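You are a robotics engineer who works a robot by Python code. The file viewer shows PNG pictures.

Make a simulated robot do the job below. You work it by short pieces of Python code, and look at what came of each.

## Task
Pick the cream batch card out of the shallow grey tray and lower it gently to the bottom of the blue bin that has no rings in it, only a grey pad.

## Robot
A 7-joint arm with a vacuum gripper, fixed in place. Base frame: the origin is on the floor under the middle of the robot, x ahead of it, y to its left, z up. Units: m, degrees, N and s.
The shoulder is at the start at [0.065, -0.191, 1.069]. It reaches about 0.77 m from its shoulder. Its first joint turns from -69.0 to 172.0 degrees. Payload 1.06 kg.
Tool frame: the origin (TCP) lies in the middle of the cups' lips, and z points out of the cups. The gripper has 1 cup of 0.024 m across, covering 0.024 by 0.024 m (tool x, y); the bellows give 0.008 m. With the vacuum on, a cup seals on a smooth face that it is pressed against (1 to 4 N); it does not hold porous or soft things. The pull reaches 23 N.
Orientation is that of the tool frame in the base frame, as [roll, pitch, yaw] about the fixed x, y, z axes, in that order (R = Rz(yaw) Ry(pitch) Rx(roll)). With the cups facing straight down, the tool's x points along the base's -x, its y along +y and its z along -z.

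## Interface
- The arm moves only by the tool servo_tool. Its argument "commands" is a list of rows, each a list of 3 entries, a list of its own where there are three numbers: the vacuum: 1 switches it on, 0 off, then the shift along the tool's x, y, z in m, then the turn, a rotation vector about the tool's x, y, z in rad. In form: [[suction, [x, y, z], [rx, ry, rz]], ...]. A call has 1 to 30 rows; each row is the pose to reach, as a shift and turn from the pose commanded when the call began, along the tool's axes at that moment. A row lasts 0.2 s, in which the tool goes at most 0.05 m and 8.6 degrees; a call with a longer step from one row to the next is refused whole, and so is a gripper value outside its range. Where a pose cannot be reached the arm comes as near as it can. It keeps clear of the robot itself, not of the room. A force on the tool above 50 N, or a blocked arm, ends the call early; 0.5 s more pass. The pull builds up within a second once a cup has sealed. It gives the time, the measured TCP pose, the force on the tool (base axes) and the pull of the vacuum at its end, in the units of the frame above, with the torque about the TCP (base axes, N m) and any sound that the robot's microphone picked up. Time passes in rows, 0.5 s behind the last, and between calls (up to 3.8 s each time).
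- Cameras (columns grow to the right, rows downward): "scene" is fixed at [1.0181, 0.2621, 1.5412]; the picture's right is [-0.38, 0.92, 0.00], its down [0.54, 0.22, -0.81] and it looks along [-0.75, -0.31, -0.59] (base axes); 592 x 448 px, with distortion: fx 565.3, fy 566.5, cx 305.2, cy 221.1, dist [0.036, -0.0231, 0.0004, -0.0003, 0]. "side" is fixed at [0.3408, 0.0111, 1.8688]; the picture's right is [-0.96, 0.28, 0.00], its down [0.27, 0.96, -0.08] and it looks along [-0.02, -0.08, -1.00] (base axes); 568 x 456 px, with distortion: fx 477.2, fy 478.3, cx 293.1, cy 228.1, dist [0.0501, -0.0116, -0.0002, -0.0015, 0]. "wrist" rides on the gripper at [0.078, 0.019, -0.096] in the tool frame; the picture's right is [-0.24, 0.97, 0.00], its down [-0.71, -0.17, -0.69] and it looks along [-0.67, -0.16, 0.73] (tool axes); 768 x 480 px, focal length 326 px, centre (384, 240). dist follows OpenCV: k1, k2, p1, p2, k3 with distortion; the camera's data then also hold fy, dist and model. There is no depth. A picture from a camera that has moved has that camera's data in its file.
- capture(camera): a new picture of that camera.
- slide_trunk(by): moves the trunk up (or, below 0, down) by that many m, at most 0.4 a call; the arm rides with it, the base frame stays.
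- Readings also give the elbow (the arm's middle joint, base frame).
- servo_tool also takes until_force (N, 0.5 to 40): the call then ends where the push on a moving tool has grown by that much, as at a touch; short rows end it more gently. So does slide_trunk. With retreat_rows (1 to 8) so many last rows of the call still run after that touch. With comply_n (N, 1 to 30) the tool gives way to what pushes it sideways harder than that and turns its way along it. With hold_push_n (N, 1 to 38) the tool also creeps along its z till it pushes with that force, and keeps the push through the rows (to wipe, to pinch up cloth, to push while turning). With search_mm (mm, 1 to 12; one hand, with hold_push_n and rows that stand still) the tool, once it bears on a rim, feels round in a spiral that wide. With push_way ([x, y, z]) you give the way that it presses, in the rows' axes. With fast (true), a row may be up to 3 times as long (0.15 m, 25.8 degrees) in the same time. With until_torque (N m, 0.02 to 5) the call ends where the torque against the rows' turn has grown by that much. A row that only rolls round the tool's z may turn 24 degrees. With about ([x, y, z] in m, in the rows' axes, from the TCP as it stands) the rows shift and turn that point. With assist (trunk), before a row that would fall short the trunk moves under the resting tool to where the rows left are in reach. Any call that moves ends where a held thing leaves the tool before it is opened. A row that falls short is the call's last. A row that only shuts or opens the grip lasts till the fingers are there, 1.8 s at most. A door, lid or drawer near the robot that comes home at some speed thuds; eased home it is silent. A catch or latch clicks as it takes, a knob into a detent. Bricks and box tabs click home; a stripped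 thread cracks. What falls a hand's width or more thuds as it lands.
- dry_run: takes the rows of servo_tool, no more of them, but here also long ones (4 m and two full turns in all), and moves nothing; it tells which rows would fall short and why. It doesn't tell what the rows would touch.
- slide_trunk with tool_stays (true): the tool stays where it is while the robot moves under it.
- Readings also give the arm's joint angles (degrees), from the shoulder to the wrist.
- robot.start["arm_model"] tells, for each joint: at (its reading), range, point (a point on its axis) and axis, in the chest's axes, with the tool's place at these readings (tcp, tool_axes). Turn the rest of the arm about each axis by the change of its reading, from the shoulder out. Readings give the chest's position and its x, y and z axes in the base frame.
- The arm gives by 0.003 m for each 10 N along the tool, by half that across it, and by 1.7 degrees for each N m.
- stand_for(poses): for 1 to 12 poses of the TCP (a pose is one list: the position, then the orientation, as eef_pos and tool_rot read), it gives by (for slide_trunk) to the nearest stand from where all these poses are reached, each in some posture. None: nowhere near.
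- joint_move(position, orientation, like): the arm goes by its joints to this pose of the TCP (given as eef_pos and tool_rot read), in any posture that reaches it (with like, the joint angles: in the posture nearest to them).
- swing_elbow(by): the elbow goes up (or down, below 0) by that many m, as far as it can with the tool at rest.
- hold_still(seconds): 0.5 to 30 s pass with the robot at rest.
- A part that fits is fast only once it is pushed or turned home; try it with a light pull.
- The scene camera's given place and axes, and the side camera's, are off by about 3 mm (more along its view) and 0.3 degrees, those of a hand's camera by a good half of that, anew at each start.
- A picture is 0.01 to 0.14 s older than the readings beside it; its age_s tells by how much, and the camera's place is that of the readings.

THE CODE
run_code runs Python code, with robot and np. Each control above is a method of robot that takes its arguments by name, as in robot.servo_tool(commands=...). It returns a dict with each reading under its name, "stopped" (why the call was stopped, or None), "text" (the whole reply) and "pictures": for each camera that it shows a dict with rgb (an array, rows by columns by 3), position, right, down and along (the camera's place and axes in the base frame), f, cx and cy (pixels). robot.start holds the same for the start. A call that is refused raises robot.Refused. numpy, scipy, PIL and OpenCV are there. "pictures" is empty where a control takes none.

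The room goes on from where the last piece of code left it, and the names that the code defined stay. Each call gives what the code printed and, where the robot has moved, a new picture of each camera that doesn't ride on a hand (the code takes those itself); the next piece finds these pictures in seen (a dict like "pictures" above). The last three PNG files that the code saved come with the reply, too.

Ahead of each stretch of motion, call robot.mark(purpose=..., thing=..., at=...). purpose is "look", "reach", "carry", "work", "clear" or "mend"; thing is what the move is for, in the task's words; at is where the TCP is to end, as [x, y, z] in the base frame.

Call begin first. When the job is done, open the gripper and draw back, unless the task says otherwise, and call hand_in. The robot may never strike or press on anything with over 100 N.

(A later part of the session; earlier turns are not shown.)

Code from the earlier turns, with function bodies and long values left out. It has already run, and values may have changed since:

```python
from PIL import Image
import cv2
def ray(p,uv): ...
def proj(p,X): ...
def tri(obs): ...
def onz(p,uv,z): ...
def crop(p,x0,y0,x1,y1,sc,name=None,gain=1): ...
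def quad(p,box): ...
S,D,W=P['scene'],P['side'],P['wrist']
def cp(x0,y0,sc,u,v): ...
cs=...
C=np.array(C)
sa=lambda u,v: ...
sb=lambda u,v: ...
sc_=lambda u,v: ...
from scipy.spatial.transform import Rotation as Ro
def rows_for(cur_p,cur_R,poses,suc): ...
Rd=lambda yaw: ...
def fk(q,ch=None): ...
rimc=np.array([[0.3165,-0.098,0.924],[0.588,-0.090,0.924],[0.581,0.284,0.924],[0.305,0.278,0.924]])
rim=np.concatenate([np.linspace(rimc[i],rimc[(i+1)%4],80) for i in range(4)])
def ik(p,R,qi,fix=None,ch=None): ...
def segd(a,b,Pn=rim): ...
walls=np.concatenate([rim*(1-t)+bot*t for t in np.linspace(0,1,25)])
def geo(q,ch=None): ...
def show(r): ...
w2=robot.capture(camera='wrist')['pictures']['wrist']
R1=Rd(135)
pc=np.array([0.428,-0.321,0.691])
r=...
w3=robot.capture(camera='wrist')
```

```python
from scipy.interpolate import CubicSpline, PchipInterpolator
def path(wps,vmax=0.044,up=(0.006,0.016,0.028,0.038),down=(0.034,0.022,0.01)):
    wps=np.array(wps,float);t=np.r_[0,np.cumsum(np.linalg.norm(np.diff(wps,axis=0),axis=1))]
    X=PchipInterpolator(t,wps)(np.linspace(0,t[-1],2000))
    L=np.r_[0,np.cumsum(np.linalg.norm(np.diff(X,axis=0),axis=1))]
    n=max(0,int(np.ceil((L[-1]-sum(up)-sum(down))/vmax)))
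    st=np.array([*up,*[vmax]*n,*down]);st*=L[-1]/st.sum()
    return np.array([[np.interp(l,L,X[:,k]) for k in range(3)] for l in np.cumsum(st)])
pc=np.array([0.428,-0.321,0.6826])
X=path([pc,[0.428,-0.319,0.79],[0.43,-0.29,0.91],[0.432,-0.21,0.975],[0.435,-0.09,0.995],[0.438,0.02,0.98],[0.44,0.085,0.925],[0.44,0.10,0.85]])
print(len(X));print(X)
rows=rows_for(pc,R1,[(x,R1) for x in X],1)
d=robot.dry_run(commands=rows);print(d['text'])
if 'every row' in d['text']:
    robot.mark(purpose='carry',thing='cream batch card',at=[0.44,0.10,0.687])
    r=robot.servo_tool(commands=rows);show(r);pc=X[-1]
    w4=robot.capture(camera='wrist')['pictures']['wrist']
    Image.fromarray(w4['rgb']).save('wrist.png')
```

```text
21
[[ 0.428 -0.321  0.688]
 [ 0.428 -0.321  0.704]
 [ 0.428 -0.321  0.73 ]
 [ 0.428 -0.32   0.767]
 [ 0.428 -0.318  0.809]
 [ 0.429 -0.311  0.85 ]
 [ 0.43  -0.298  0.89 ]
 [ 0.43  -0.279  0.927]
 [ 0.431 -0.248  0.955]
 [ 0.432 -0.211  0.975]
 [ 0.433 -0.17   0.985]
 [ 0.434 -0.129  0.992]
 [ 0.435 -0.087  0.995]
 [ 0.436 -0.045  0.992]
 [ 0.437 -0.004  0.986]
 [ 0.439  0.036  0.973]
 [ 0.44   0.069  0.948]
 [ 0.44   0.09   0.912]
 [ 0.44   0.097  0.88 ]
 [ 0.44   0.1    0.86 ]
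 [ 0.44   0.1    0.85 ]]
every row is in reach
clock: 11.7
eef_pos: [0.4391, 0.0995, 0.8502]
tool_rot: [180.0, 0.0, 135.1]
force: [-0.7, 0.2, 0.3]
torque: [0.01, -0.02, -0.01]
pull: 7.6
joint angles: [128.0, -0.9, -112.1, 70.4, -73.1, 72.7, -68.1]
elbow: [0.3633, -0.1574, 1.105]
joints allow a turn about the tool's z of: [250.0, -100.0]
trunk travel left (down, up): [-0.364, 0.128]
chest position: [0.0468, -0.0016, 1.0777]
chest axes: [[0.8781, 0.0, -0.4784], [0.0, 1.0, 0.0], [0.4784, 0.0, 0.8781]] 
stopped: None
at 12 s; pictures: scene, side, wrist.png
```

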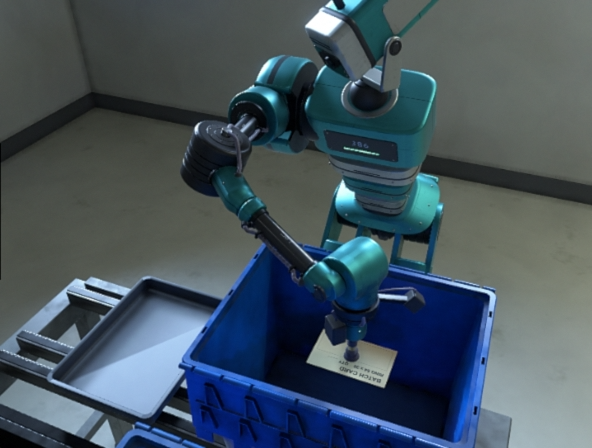

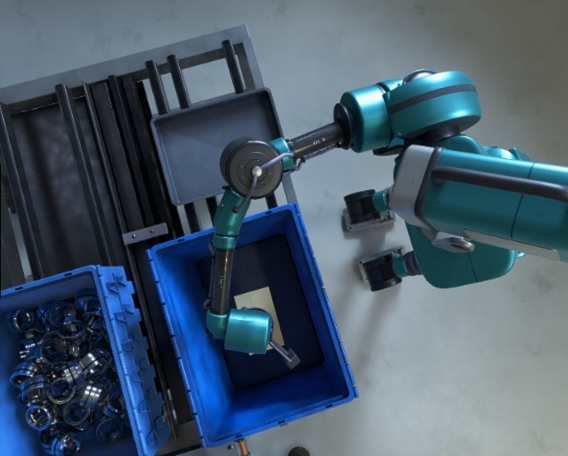

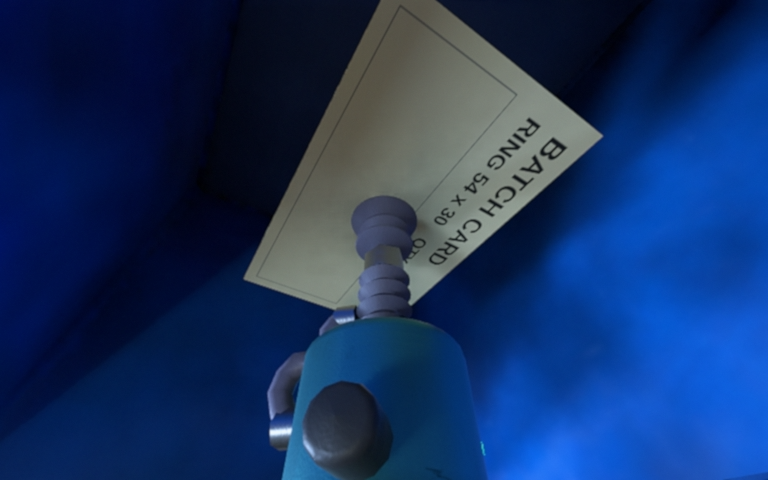

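```python
qn=np.array(r['joint angles']);ch=(np.array(r['chest position']),np.array(r['chest axes']).T)
p,R,J,A=fk(qn,ch);print(p,J[3],A[3])
def cyl(c,a,rad,h0,h1,n=36):
    u=np.cross(a,[0.3,0.5,0.8]);u/=np.linalg.norm(u);v=np.cross(a,u)
    th=np.linspace(0,2*np.pi,n)
    return [c+a*h+rad*(np.cos(th)[:,None]*u+np.sin(th)[:,None]*v) for h in np.linspace(h0,h1,5)]
for nm,box,fn in (('scene',(160,80,440,400),'a.png'),('side',(180,90,380,380),'b.png')):
    pic=seen[nm];im=np.array(crop(pic,*box,4,None,1.6))
    cy=cyl(J[3],A[3],0.05,-0.05,0.05)
    for ring in (cy[0],cy[-1]):
        for x in ring:
            u=(proj(pic,x)+.5-box[:2])*4;cv2.circle(im,(int(u[0]),int(u[1])),2,(255,0,0),-1)
    g=geo(qn,ch)
    for x in np.linspace(J[3],g['W'],11):
        u=(proj(pic,x)+.5-box[:2])*4;cv2.circle(im,(int(u[0]),int(u[1])),3,(255,255,0),-1)
    Image.fromarray(im).save(fn)
def jac(q):
    p,R,J,A=fk(q,ch);return p,R,np.r_[np.cross(A,p-J).T,A.T]
def follow(q,Xs):
    q=np.array(q,float)
    for x in Xs:
        for k in range(8):
            p,R,Jm=jac(q);e=np.r_[x-p,Ro.from_matrix(R1@R.T).as_rotvec()]
            q=q+np.degrees(np.linalg.pinv(Jm)@e)*0.6
    return q
print(follow([130.2, 63.5, -130.1, 91.7, -85.3, 60.0, -109.9],np.linspace([0.428,-0.321,0.76],[0.428,-0.321,0.69],10)))
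print(follow([112.8, 58.9, -123.0, 82.3, -87.8, 52.0, -111.5],X))
for j3 in (-112,-125,-135,-140,-145):
    qa,e=ik(pc,R1,qn,(2,j3),ch)
    qb=follow(qa,np.linspace(pc,[0.44,0.10,0.685],15))
    Jb,Ab=fk(qb,ch)[2:]
    E=np.concatenate(cyl(Jb[3],Ab[3],0.05,-0.05,0.05))
    print(j3,fk(qa,ch)[2][3],qb.round(0),geo(qb,ch),'elbow gap',np.linalg.norm(E[:,None]-rim[None],axis=2).min().round(3),E[:,2].min().round(3))
```

```text
[0.44  0.098 0.849] [ 0.363 -0.162  1.107] [-0.157  0.376  0.913]
[ 118.977   57.621 -130.856   83.685  -84.358   49.804 -111.081]
[ 128.288   -1.428 -112.478   69.821  -72.341   72.588  -68.411]
-112 [ 0.363 -0.159  1.107] [ 109.   -7. -121.   55.  -80.   60.  -73.] {'elbow': array([ 0.353, -0.13 ,  1.003]), 'W': array([0.492, 0.072, 0.868]), 'fore': (0.046, 0.3), 'upper': 0.085, 'hand': 0.106, 'cam': 0.07} elbow gap 0.019 0.934
-125 [ 0.354 -0.144  1.142] [ 115.  -11. -135.   56.  -65.   52.  -75.] {'elbow': array([ 0.354, -0.114,  1.028]), 'W': array([0.491, 0.07 , 0.868]), 'fore': (0.067, 0.34), 'upper': 0.106, 'hand': 0.106, 'cam': 0.07} elbow gap 0.037 0.958
-135 [ 0.343 -0.128  1.168] [ 119.  -15. -146.   57.  -51.   46.  -79.] {'elbow': array([ 0.351, -0.098,  1.047]), 'W': array([0.489, 0.067, 0.868]), 'fore': (0.082, 0.38), 'upper': 0.123, 'hand': 0.106, 'cam': 0.07} elbow gap 0.056 0.978
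-140 [ 0.336 -0.118  1.179] [ 121.  -18. -151.   58.  -43.   43.  -82.] {'elbow': array([ 0.349, -0.089,  1.056]), 'W': array([0.488, 0.065, 0.868]), 'fore': (0.089, 0.41), 'upper': 0.133, 'hand': 0.106, 'cam': 0.07} elbow gap 0.066 0.989
-145 [ 0.328 -0.107  1.19 ] [ 123.  -20. -157.   60.  -35.   40.  -85.] {'elbow': array([ 0.345, -0.079,  1.065]), 'W': array([0.485, 0.062, 0.868]), 'fore': (0.093, 1.0), 'upper': 0.142, 'hand': 0.106, 'cam': 0.07} elbow gap 0.077 1.001
at 12 s; pictures: a.png, b.png
```

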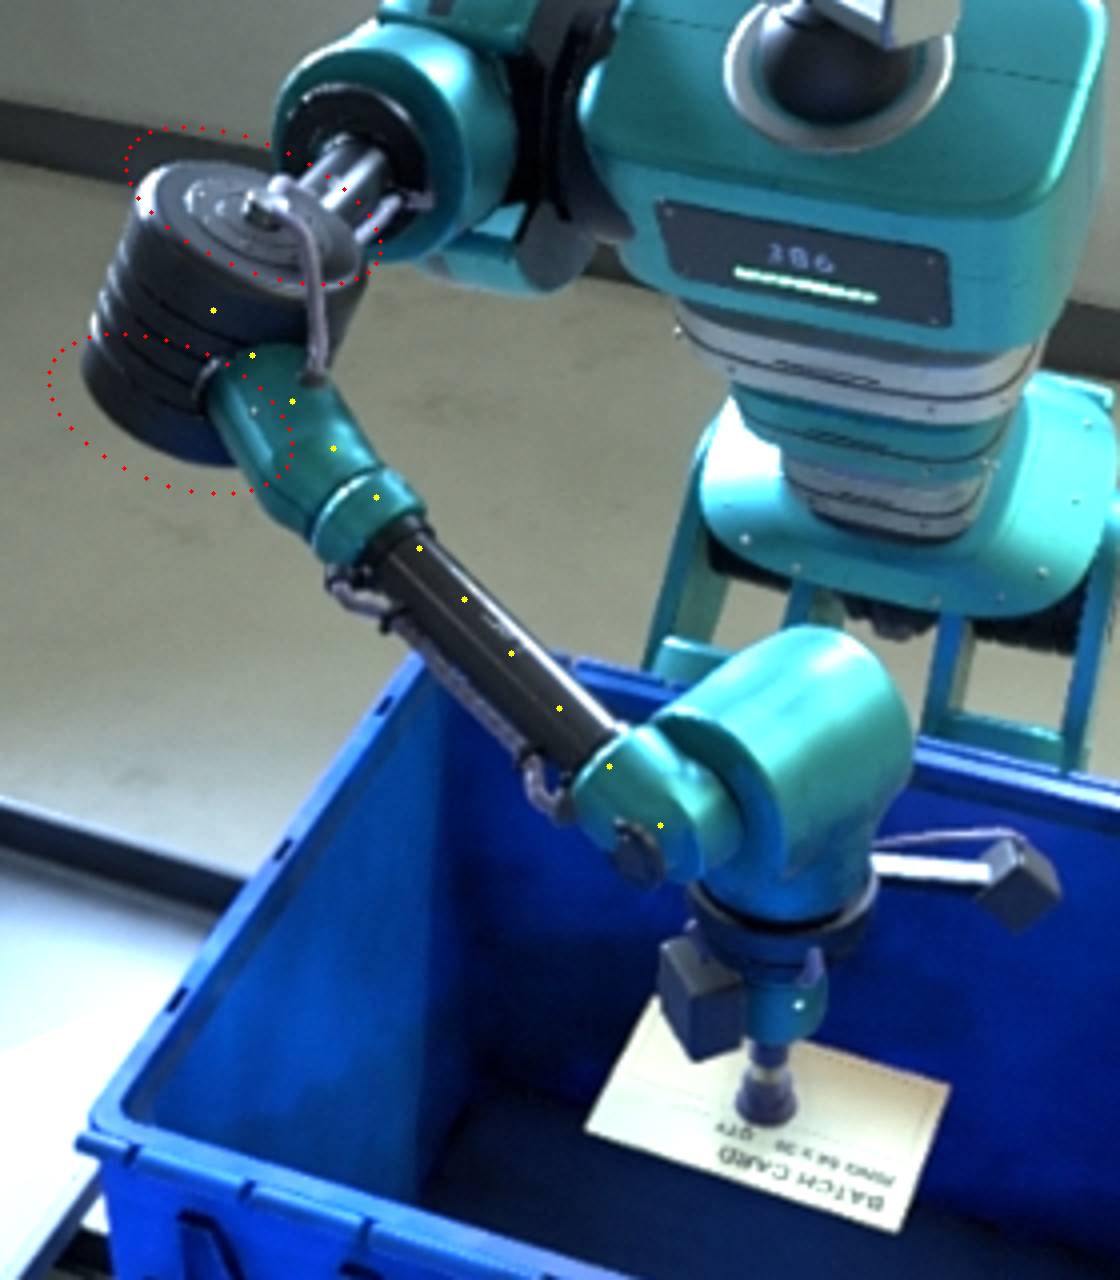

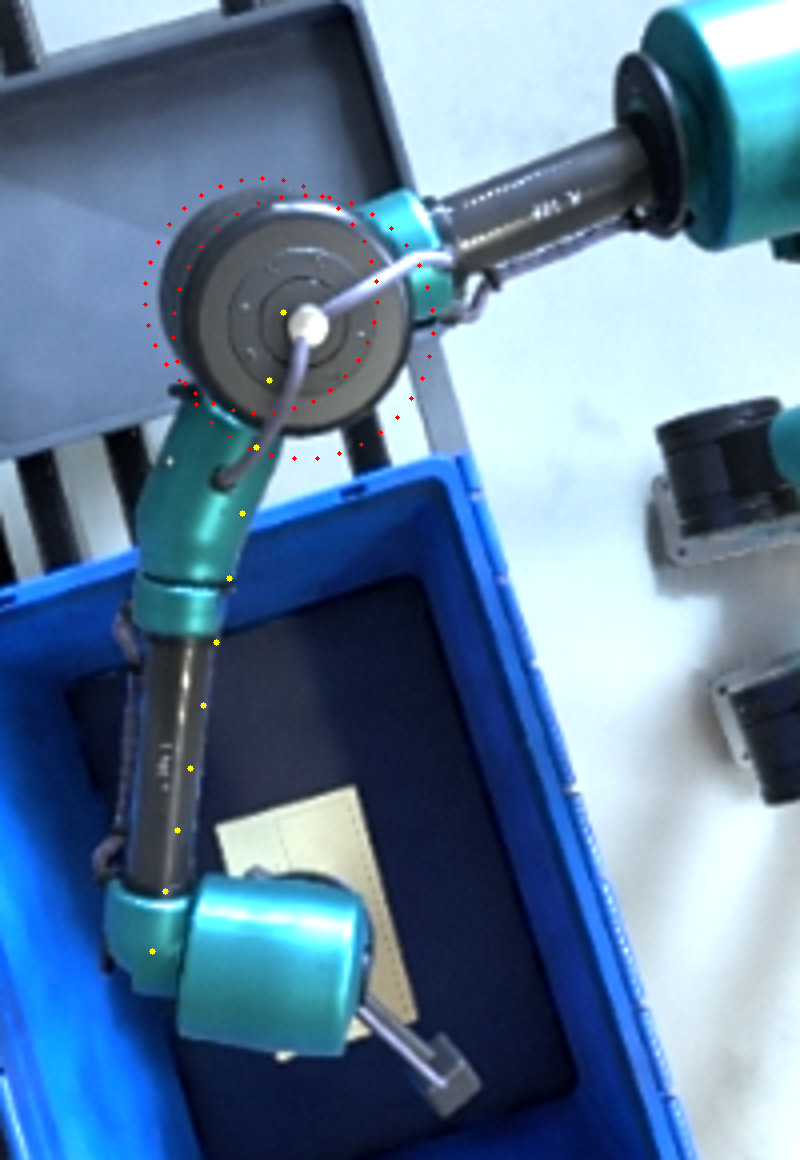

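```python
rimo_c=rimc+np.array([[-.022,-.016,0],[.022,-.016,0],[.022,.016,0],[-.022,.016,0]])
rimo=np.concatenate([np.linspace(rimo_c[i],rimo_c[(i+1)%4],80) for i in range(4)])
BW=np.concatenate([walls,rimo,(rimo+rim)/2])+[0,0,0.004]
from scipy.spatial import cKDTree
kd=cKDTree(BW)
def gaps(q):
    p,R,J,A=fk(q,ch);Wp=J[4]+A[4]*((J[5]-J[4])@A[4])
    E=np.concatenate(cyl(J[3],A[3],0.044,-0.04,0.04)+cyl(J[3],A[3],0.025,-0.04,0.04))
    f=lambda a,b,rad:round(float(kd.query(np.linspace(a,b,25))[0].min()-rad),3)
    cam=p+R@np.array([0.088,0.022,-0.106])
    return dict(elbow=round(float(kd.query(E)[0].min()),3),cuff=min(f(J[4]-A[4]*0.04,J[4]+A[4]*0.04,0.026),f(J[3],J[4],0.026)),tube=f(J[4]+A[4]*0.04,Wp,0.028),upper=f(J[2],J[3],0.03),cam=f(cam,cam,0.025))
for x in (0.40,0.415,0.43,0.44):
  for y in (0.10,0.115,0.13,0.145):
    qb=follow(qn,np.linspace(pc,[x,y,0.685],12))
    if qb[2]<-122: qb,_=ik(np.array([x,y,0.685]),R1,qb,(2,-122),ch)
    print(x,y,qb.round(0),gaps(qb))
```

```text
0.4 0.1 [ 111.   -6. -122.   66.  -84.   58.  -63.] {'elbow': 0.027, 'cuff': 0.02, 'tube': 0.031, 'upper': 0.057, 'cam': 0.006}
0.4 0.115 [ 110.   -9. -122.   62.  -83.   59.  -63.] {'elbow': 0.024, 'cuff': 0.026, 'tube': 0.044, 'upper': 0.051, 'cam': 0.007}
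0.4 0.13 [ 109.  -12. -122.   59.  -82.   60.  -64.] {'elbow': 0.021, 'cuff': 0.032, 'tube': 0.057, 'upper': 0.048, 'cam': 0.007}
0.4 0.145 [ 108.  -14. -122.   55.  -81.   60.  -66.] {'elbow': 0.021, 'cuff': 0.037, 'tube': 0.069, 'upper': 0.043, 'cam': 0.007}
0.415 0.1 [ 110.   -6. -122.   62.  -82.   59.  -66.] {'elbow': 0.025, 'cuff': 0.019, 'tube': 0.029, 'upper': 0.054, 'cam': 0.021}
0.415 0.115 [ 109.   -9. -122.   58.  -82.   60.  -67.] {'elbow': 0.021, 'cuff': 0.024, 'tube': 0.042, 'upper': 0.048, 'cam': 0.022}
0.415 0.13 [ 108.  -12. -122.   54.  -81.   60.  -68.] {'elbow': 0.018, 'cuff': 0.029, 'tube': 0.055, 'upper': 0.044, 'cam': 0.022}
0.415 0.145 [ 107.  -15. -121.   50.  -80.   61.  -69.] {'elbow': 0.016, 'cuff': 0.034, 'tube': 0.069, 'upper': 0.04, 'cam': 0.016}
0.43 0.1 [ 109.   -7. -121.   58.  -81.   60.  -70.] {'elbow': 0.021, 'cuff': 0.016, 'tube': 0.027, 'upper': 0.05, 'cam': 0.036}
0.43 0.115 [ 108.  -10. -121.   54.  -80.   60.  -71.] {'elbow': 0.017, 'cuff': 0.022, 'tube': 0.041, 'upper': 0.044, 'cam': 0.036}
0.43 0.13 [ 107.  -13. -121.   50.  -80.   61.  -72.] {'elbow': 0.016, 'cuff': 0.027, 'tube': 0.054, 'upper': 0.04, 'cam': 0.031}
0.43 0.145 [ 106.  -16. -121.   45.  -79.   62.  -73.] {'elbow': 0.012, 'cuff': 0.032, 'tube': 0.067, 'upper': 0.036, 'cam': 0.016}
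0.44 0.1 [ 109.   -7. -121.   55.  -80.   60.  -73.] {'elbow': 0.018, 'cuff': 0.015, 'tube': 0.026, 'upper': 0.047, 'cam': 0.046}
0.44 0.115 [ 108.  -10. -121.   51.  -80.   61.  -74.] {'elbow': 0.014, 'cuff': 0.021, 'tube': 0.04, 'upper': 0.041, 'cam': 0.046}
0.44 0.13 [ 107.  -13. -121.   47.  -79.   62.  -75.] {'elbow': 0.014, 'cuff': 0.026, 'tube': 0.054, 'upper': 0.037, 'cam': 0.031}
0.44 0.145 [ 105.  -16. -121.   42.  -78.   63.  -76.] {'elbow': 0.008, 'cuff': 0.031, 'tube': 0.058, 'upper': 0.033, 'cam': 0.016}
at 12 s; pictures: none, as the robot has not moved
```

```python
robot.mark(purpose='carry',thing='cream batch card',at=[0.42,0.112,0.686])
X=path([pc,[0.428,0.108,0.79],[0.421,0.1115,0.74],[0.42,0.112,0.705]],vmax=0.03,up=(0.01,0.022),down=(0.024,0.016,0.008))
r=robot.servo_tool(commands=rows_for(pc,R1,[(x,R1) for x in X],1));show(r);pc=X[-1]
ch=(np.array(r['chest position']),np.array(r['chest axes']).T);qn=np.array(r['joint angles'])
g=gaps(follow(qn,np.linspace(pc,[0.42,0.112,0.683],4)));print(gaps(qn),g)
if r['stopped'] is None and min(g.values())>0.01 and r['pull']>3:
    zs=np.arange(0.702,0.674,-0.0025)
    r=robot.servo_tool(commands=rows_for(pc,R1,[([0.42,0.112,z],R1) for z in zs],1),until_force=2.0)
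    show(r)
w5=robot.capture(camera='wrist')['pictures']['wrist']
crop(w5,0,0,768,480,1,'wrist.png',1.8)
```

```text
clock: 13.7
eef_pos: [0.4197, 0.1117, 0.7053]
tool_rot: [180.0, 0.0, 135.1]
force: [0.0, 0.0, 0.4]
torque: [0.01, -0.03, -0.03]
pull: 7.6
joint angles: [112.5, -7.6, -121.1, 61.6, -80.5, 60.6, -66.7]
elbow: [0.3559, -0.1271, 1.0201]
joints allow a turn about the tool's z of: [240.0, -100.0]
trunk travel left (down, up): [-0.364, 0.128]
chest position: [0.0471, -0.0005, 1.0777]
chest axes: [[0.8776, 0.0, -0.4793], [0.0, 1.0, 0.0], [0.4793, 0.0, 0.8776]] 
stopped: None
{'elbow': 0.037, 'cuff': 0.037, 'tube': 0.044, 'upper': 0.065, 'cam': 0.027} {'elbow': 0.02, 'cuff': 0.022, 'tube': 0.039, 'upper': 0.047, 'cam': 0.026}
clock: 15.9
eef_pos: [0.42, 0.1107, 0.687]
tool_rot: [180.0, 0.0, 135.1]
force: [-0.3, 0.8, 0.9]
torque: [-0.02, 0.02, 0.01]
pull: 7.7
joint angles: [110.0, -8.3, -121.8, 58.8, -81.2, 59.6, -67.9]
elbow: [0.3549, -0.1255, 1.0085]
joints allow a turn about the tool's z of: [240.0, -100.0]
trunk travel left (down, up): [-0.363, 0.129]
chest position: [0.0471, -0.0005, 1.0777]
chest axes: [[0.8776, 0.0, -0.4794], [0.0, 1.0, 0.0], [0.4794, 0.0, 0.8776]]
stopped in row 8: the force on the tool changed by as much as was asked; the commanded pose now lies on the row's line, as far along as the tool got 
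stopped: stopped in row 8: the force on the tool changed by as much as was asked; the commanded pose now lies on the row's line, as far along as the tool got
at 16 s; pictures: scene, side, wrist.png
```

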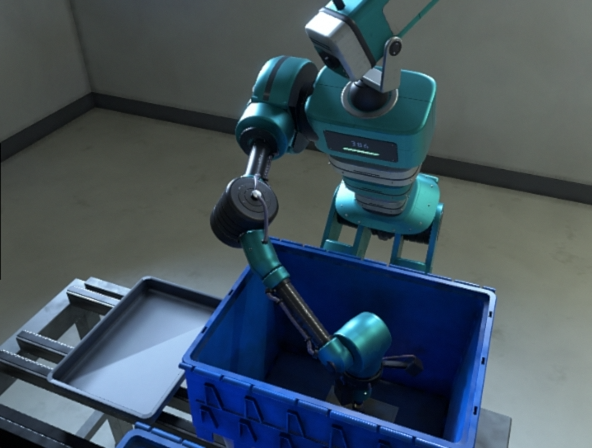

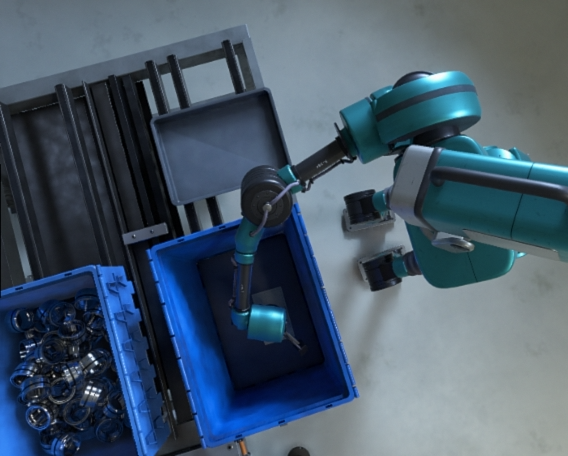

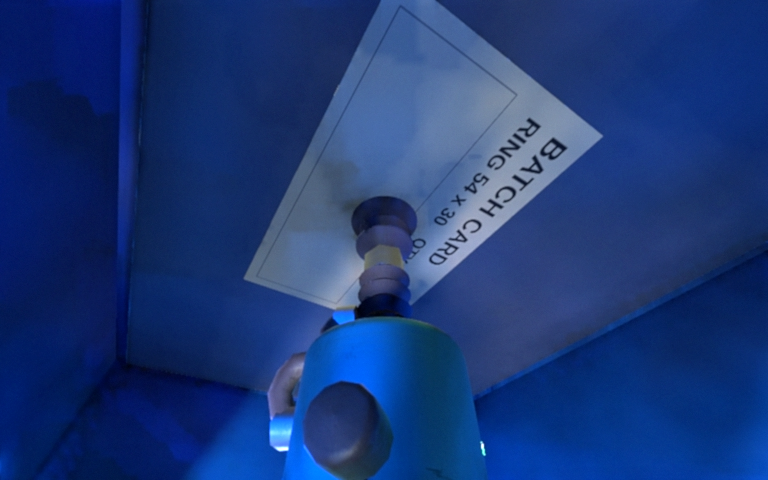

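```python
print(onz(w5,(129,360),0.686),tri([(w5,(129,360)),(w4,(207,190))]),tri([(w5,(129,360)),(D,sb(598,156)),(S,sa(445,497))]))
for uv in [(150,20),(140,150),(250,389),(500,384),(760,243)]: print(uv,onz(w5,uv,0.686))
for uv in [(240,10),(222,110),(265,210),(640,15),(570,88)]: print('w4',uv,onz(w4,uv,0.686))
crop(w4,0,0,768,480,1,'a.png',3.5)
```

```text
[ 0.345 -0.068  0.686] (array([ 0.345, -0.073,  0.684]), [0.0012, 0.0012]) (array([ 0.341, -0.072,  0.685]), [0.0034, 0.0033, 0.0036])
(150, 20) [0.338 0.136 0.686]
(140, 150) [0.339 0.095 0.686]
(250, 389) [ 0.422 -0.073  0.686]
(500, 384) [0.568 0.027 0.686]
(760, 243) [0.56  0.182 0.686]
w4 (240, 10) [0.337 0.088 0.686]
w4 (222, 110) [0.342 0.014 0.686]
w4 (265, 210) [ 0.401 -0.066  0.686]
w4 (640, 15) [0.562 0.222 0.686]
w4 (570, 88) [0.562 0.168 0.686]
at 16 s; pictures: a.png
```

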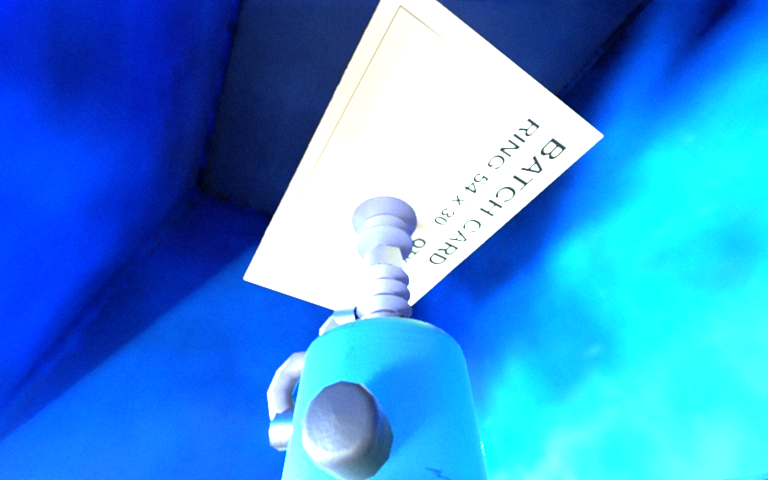

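```python
pc=np.array([0.42,0.112,0.687])
end=[0.42,-0.02,1.03]
robot.mark(purpose='clear',thing='cream batch card',at=end)
X=path([pc,[0.422,0.111,0.76],[0.428,0.098,0.87],[0.428,0.06,0.96],end],vmax=0.044,up=(0.003,0.009,0.02,0.034))
X=np.r_[[pc,pc,pc],X]
rows=rows_for(pc,R1,[(x,R1) for x in X],0)
d=robot.dry_run(commands=rows);print(d['text'])
if 'every row' in d['text']:
    r=robot.servo_tool(commands=rows);show(r)
    w6=robot.capture(camera='wrist')['pictures']['wrist']
    crop(w6,0,0,768,480,1,'wrist.png',1.5)
    sd=robot.capture(camera='side')['pictures']['side']
    crop(sd,135,75,370,456,3,'b.png',1.5)
    Image.fromarray(np.clip(np.abs(sd['rgb'].astype(int)-D['rgb'])*3,0,255).astype(np.uint8)).save('c.png')
```

```text
every row is in reach
clock: 19.7
eef_pos: [0.4201, -0.0219, 1.0311]
tool_rot: [179.8, 0.0, 135.1]
force: [0.2, 0.3, 0.2]
torque: [0.08, 0.0, -0.01]
pull: 0.0
joint angles: [147.4, 23.1, -102.8, 88.6, -63.8, 89.9, -72.5]
elbow: [0.3212, -0.2835, 1.2014]
joints allow a turn about the tool's z of: [260.0, -100.0]
trunk travel left (down, up): [-0.363, 0.129]
chest position: [0.0471, -0.0005, 1.0778]
chest axes: [[0.8777, 0.0, -0.4792], [0.0, 1.0, 0.0], [0.4792, 0.0, 0.8777]] 
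stopped: None
at 20 s; pictures: scene, side, wrist.png, b.png, c.png
```

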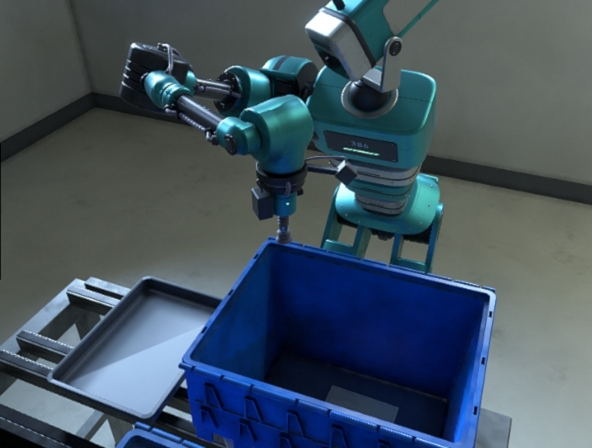

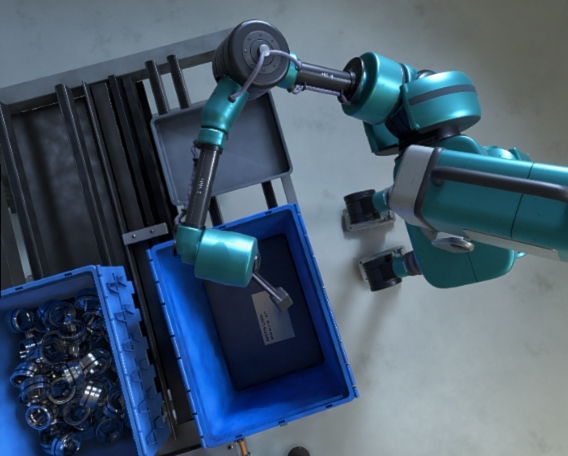

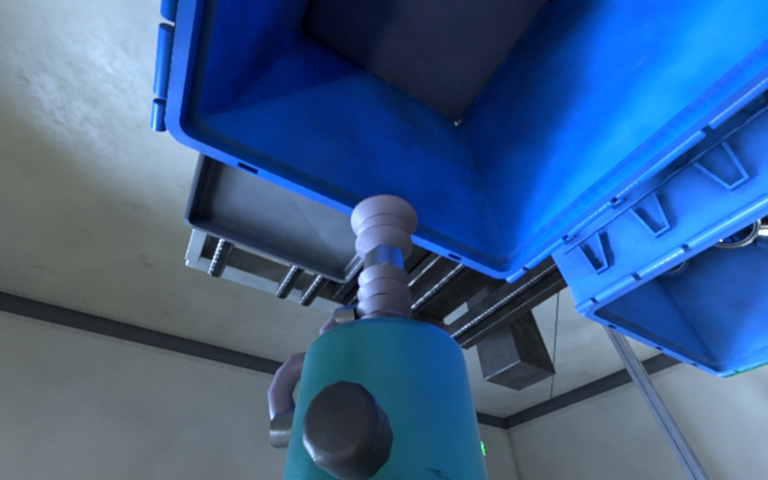

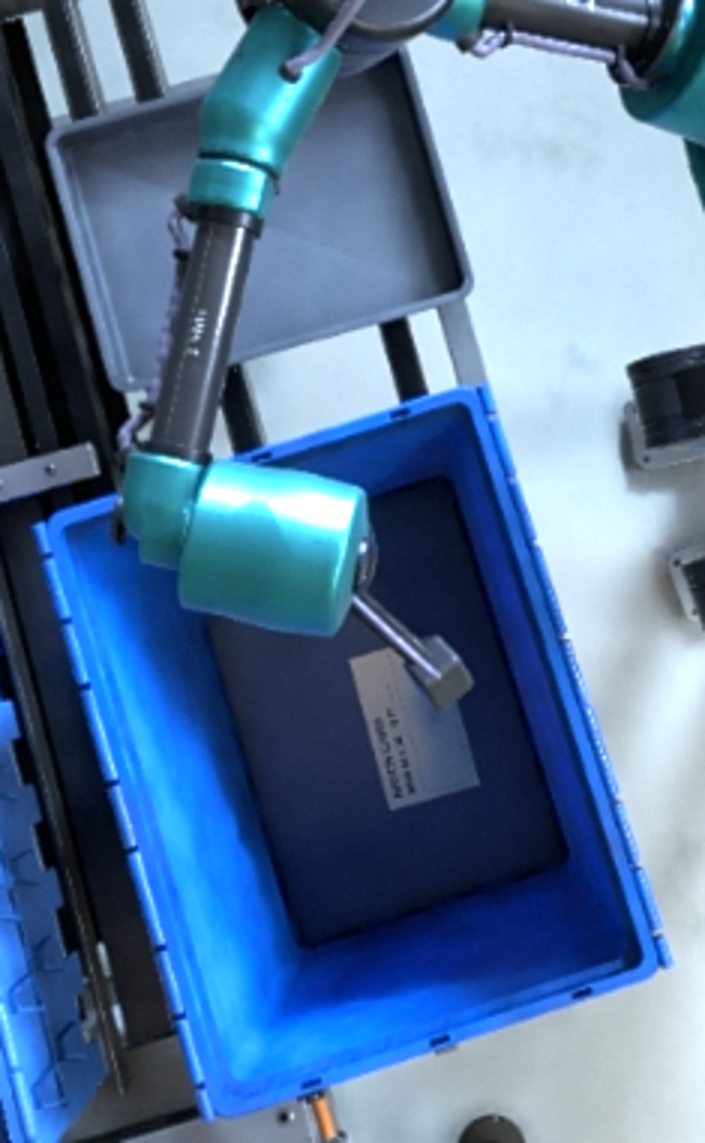

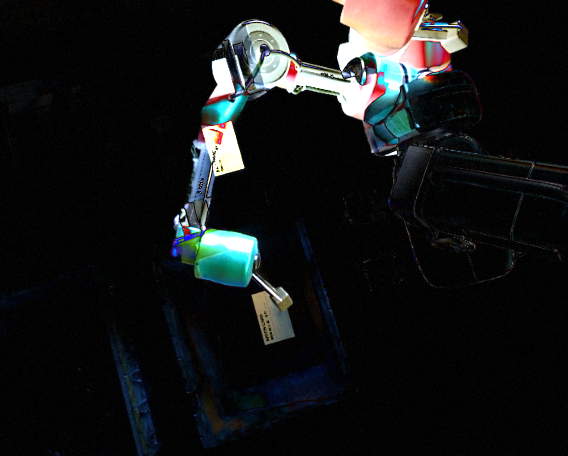

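Request:
hand_in()

```text
Handed in.
```

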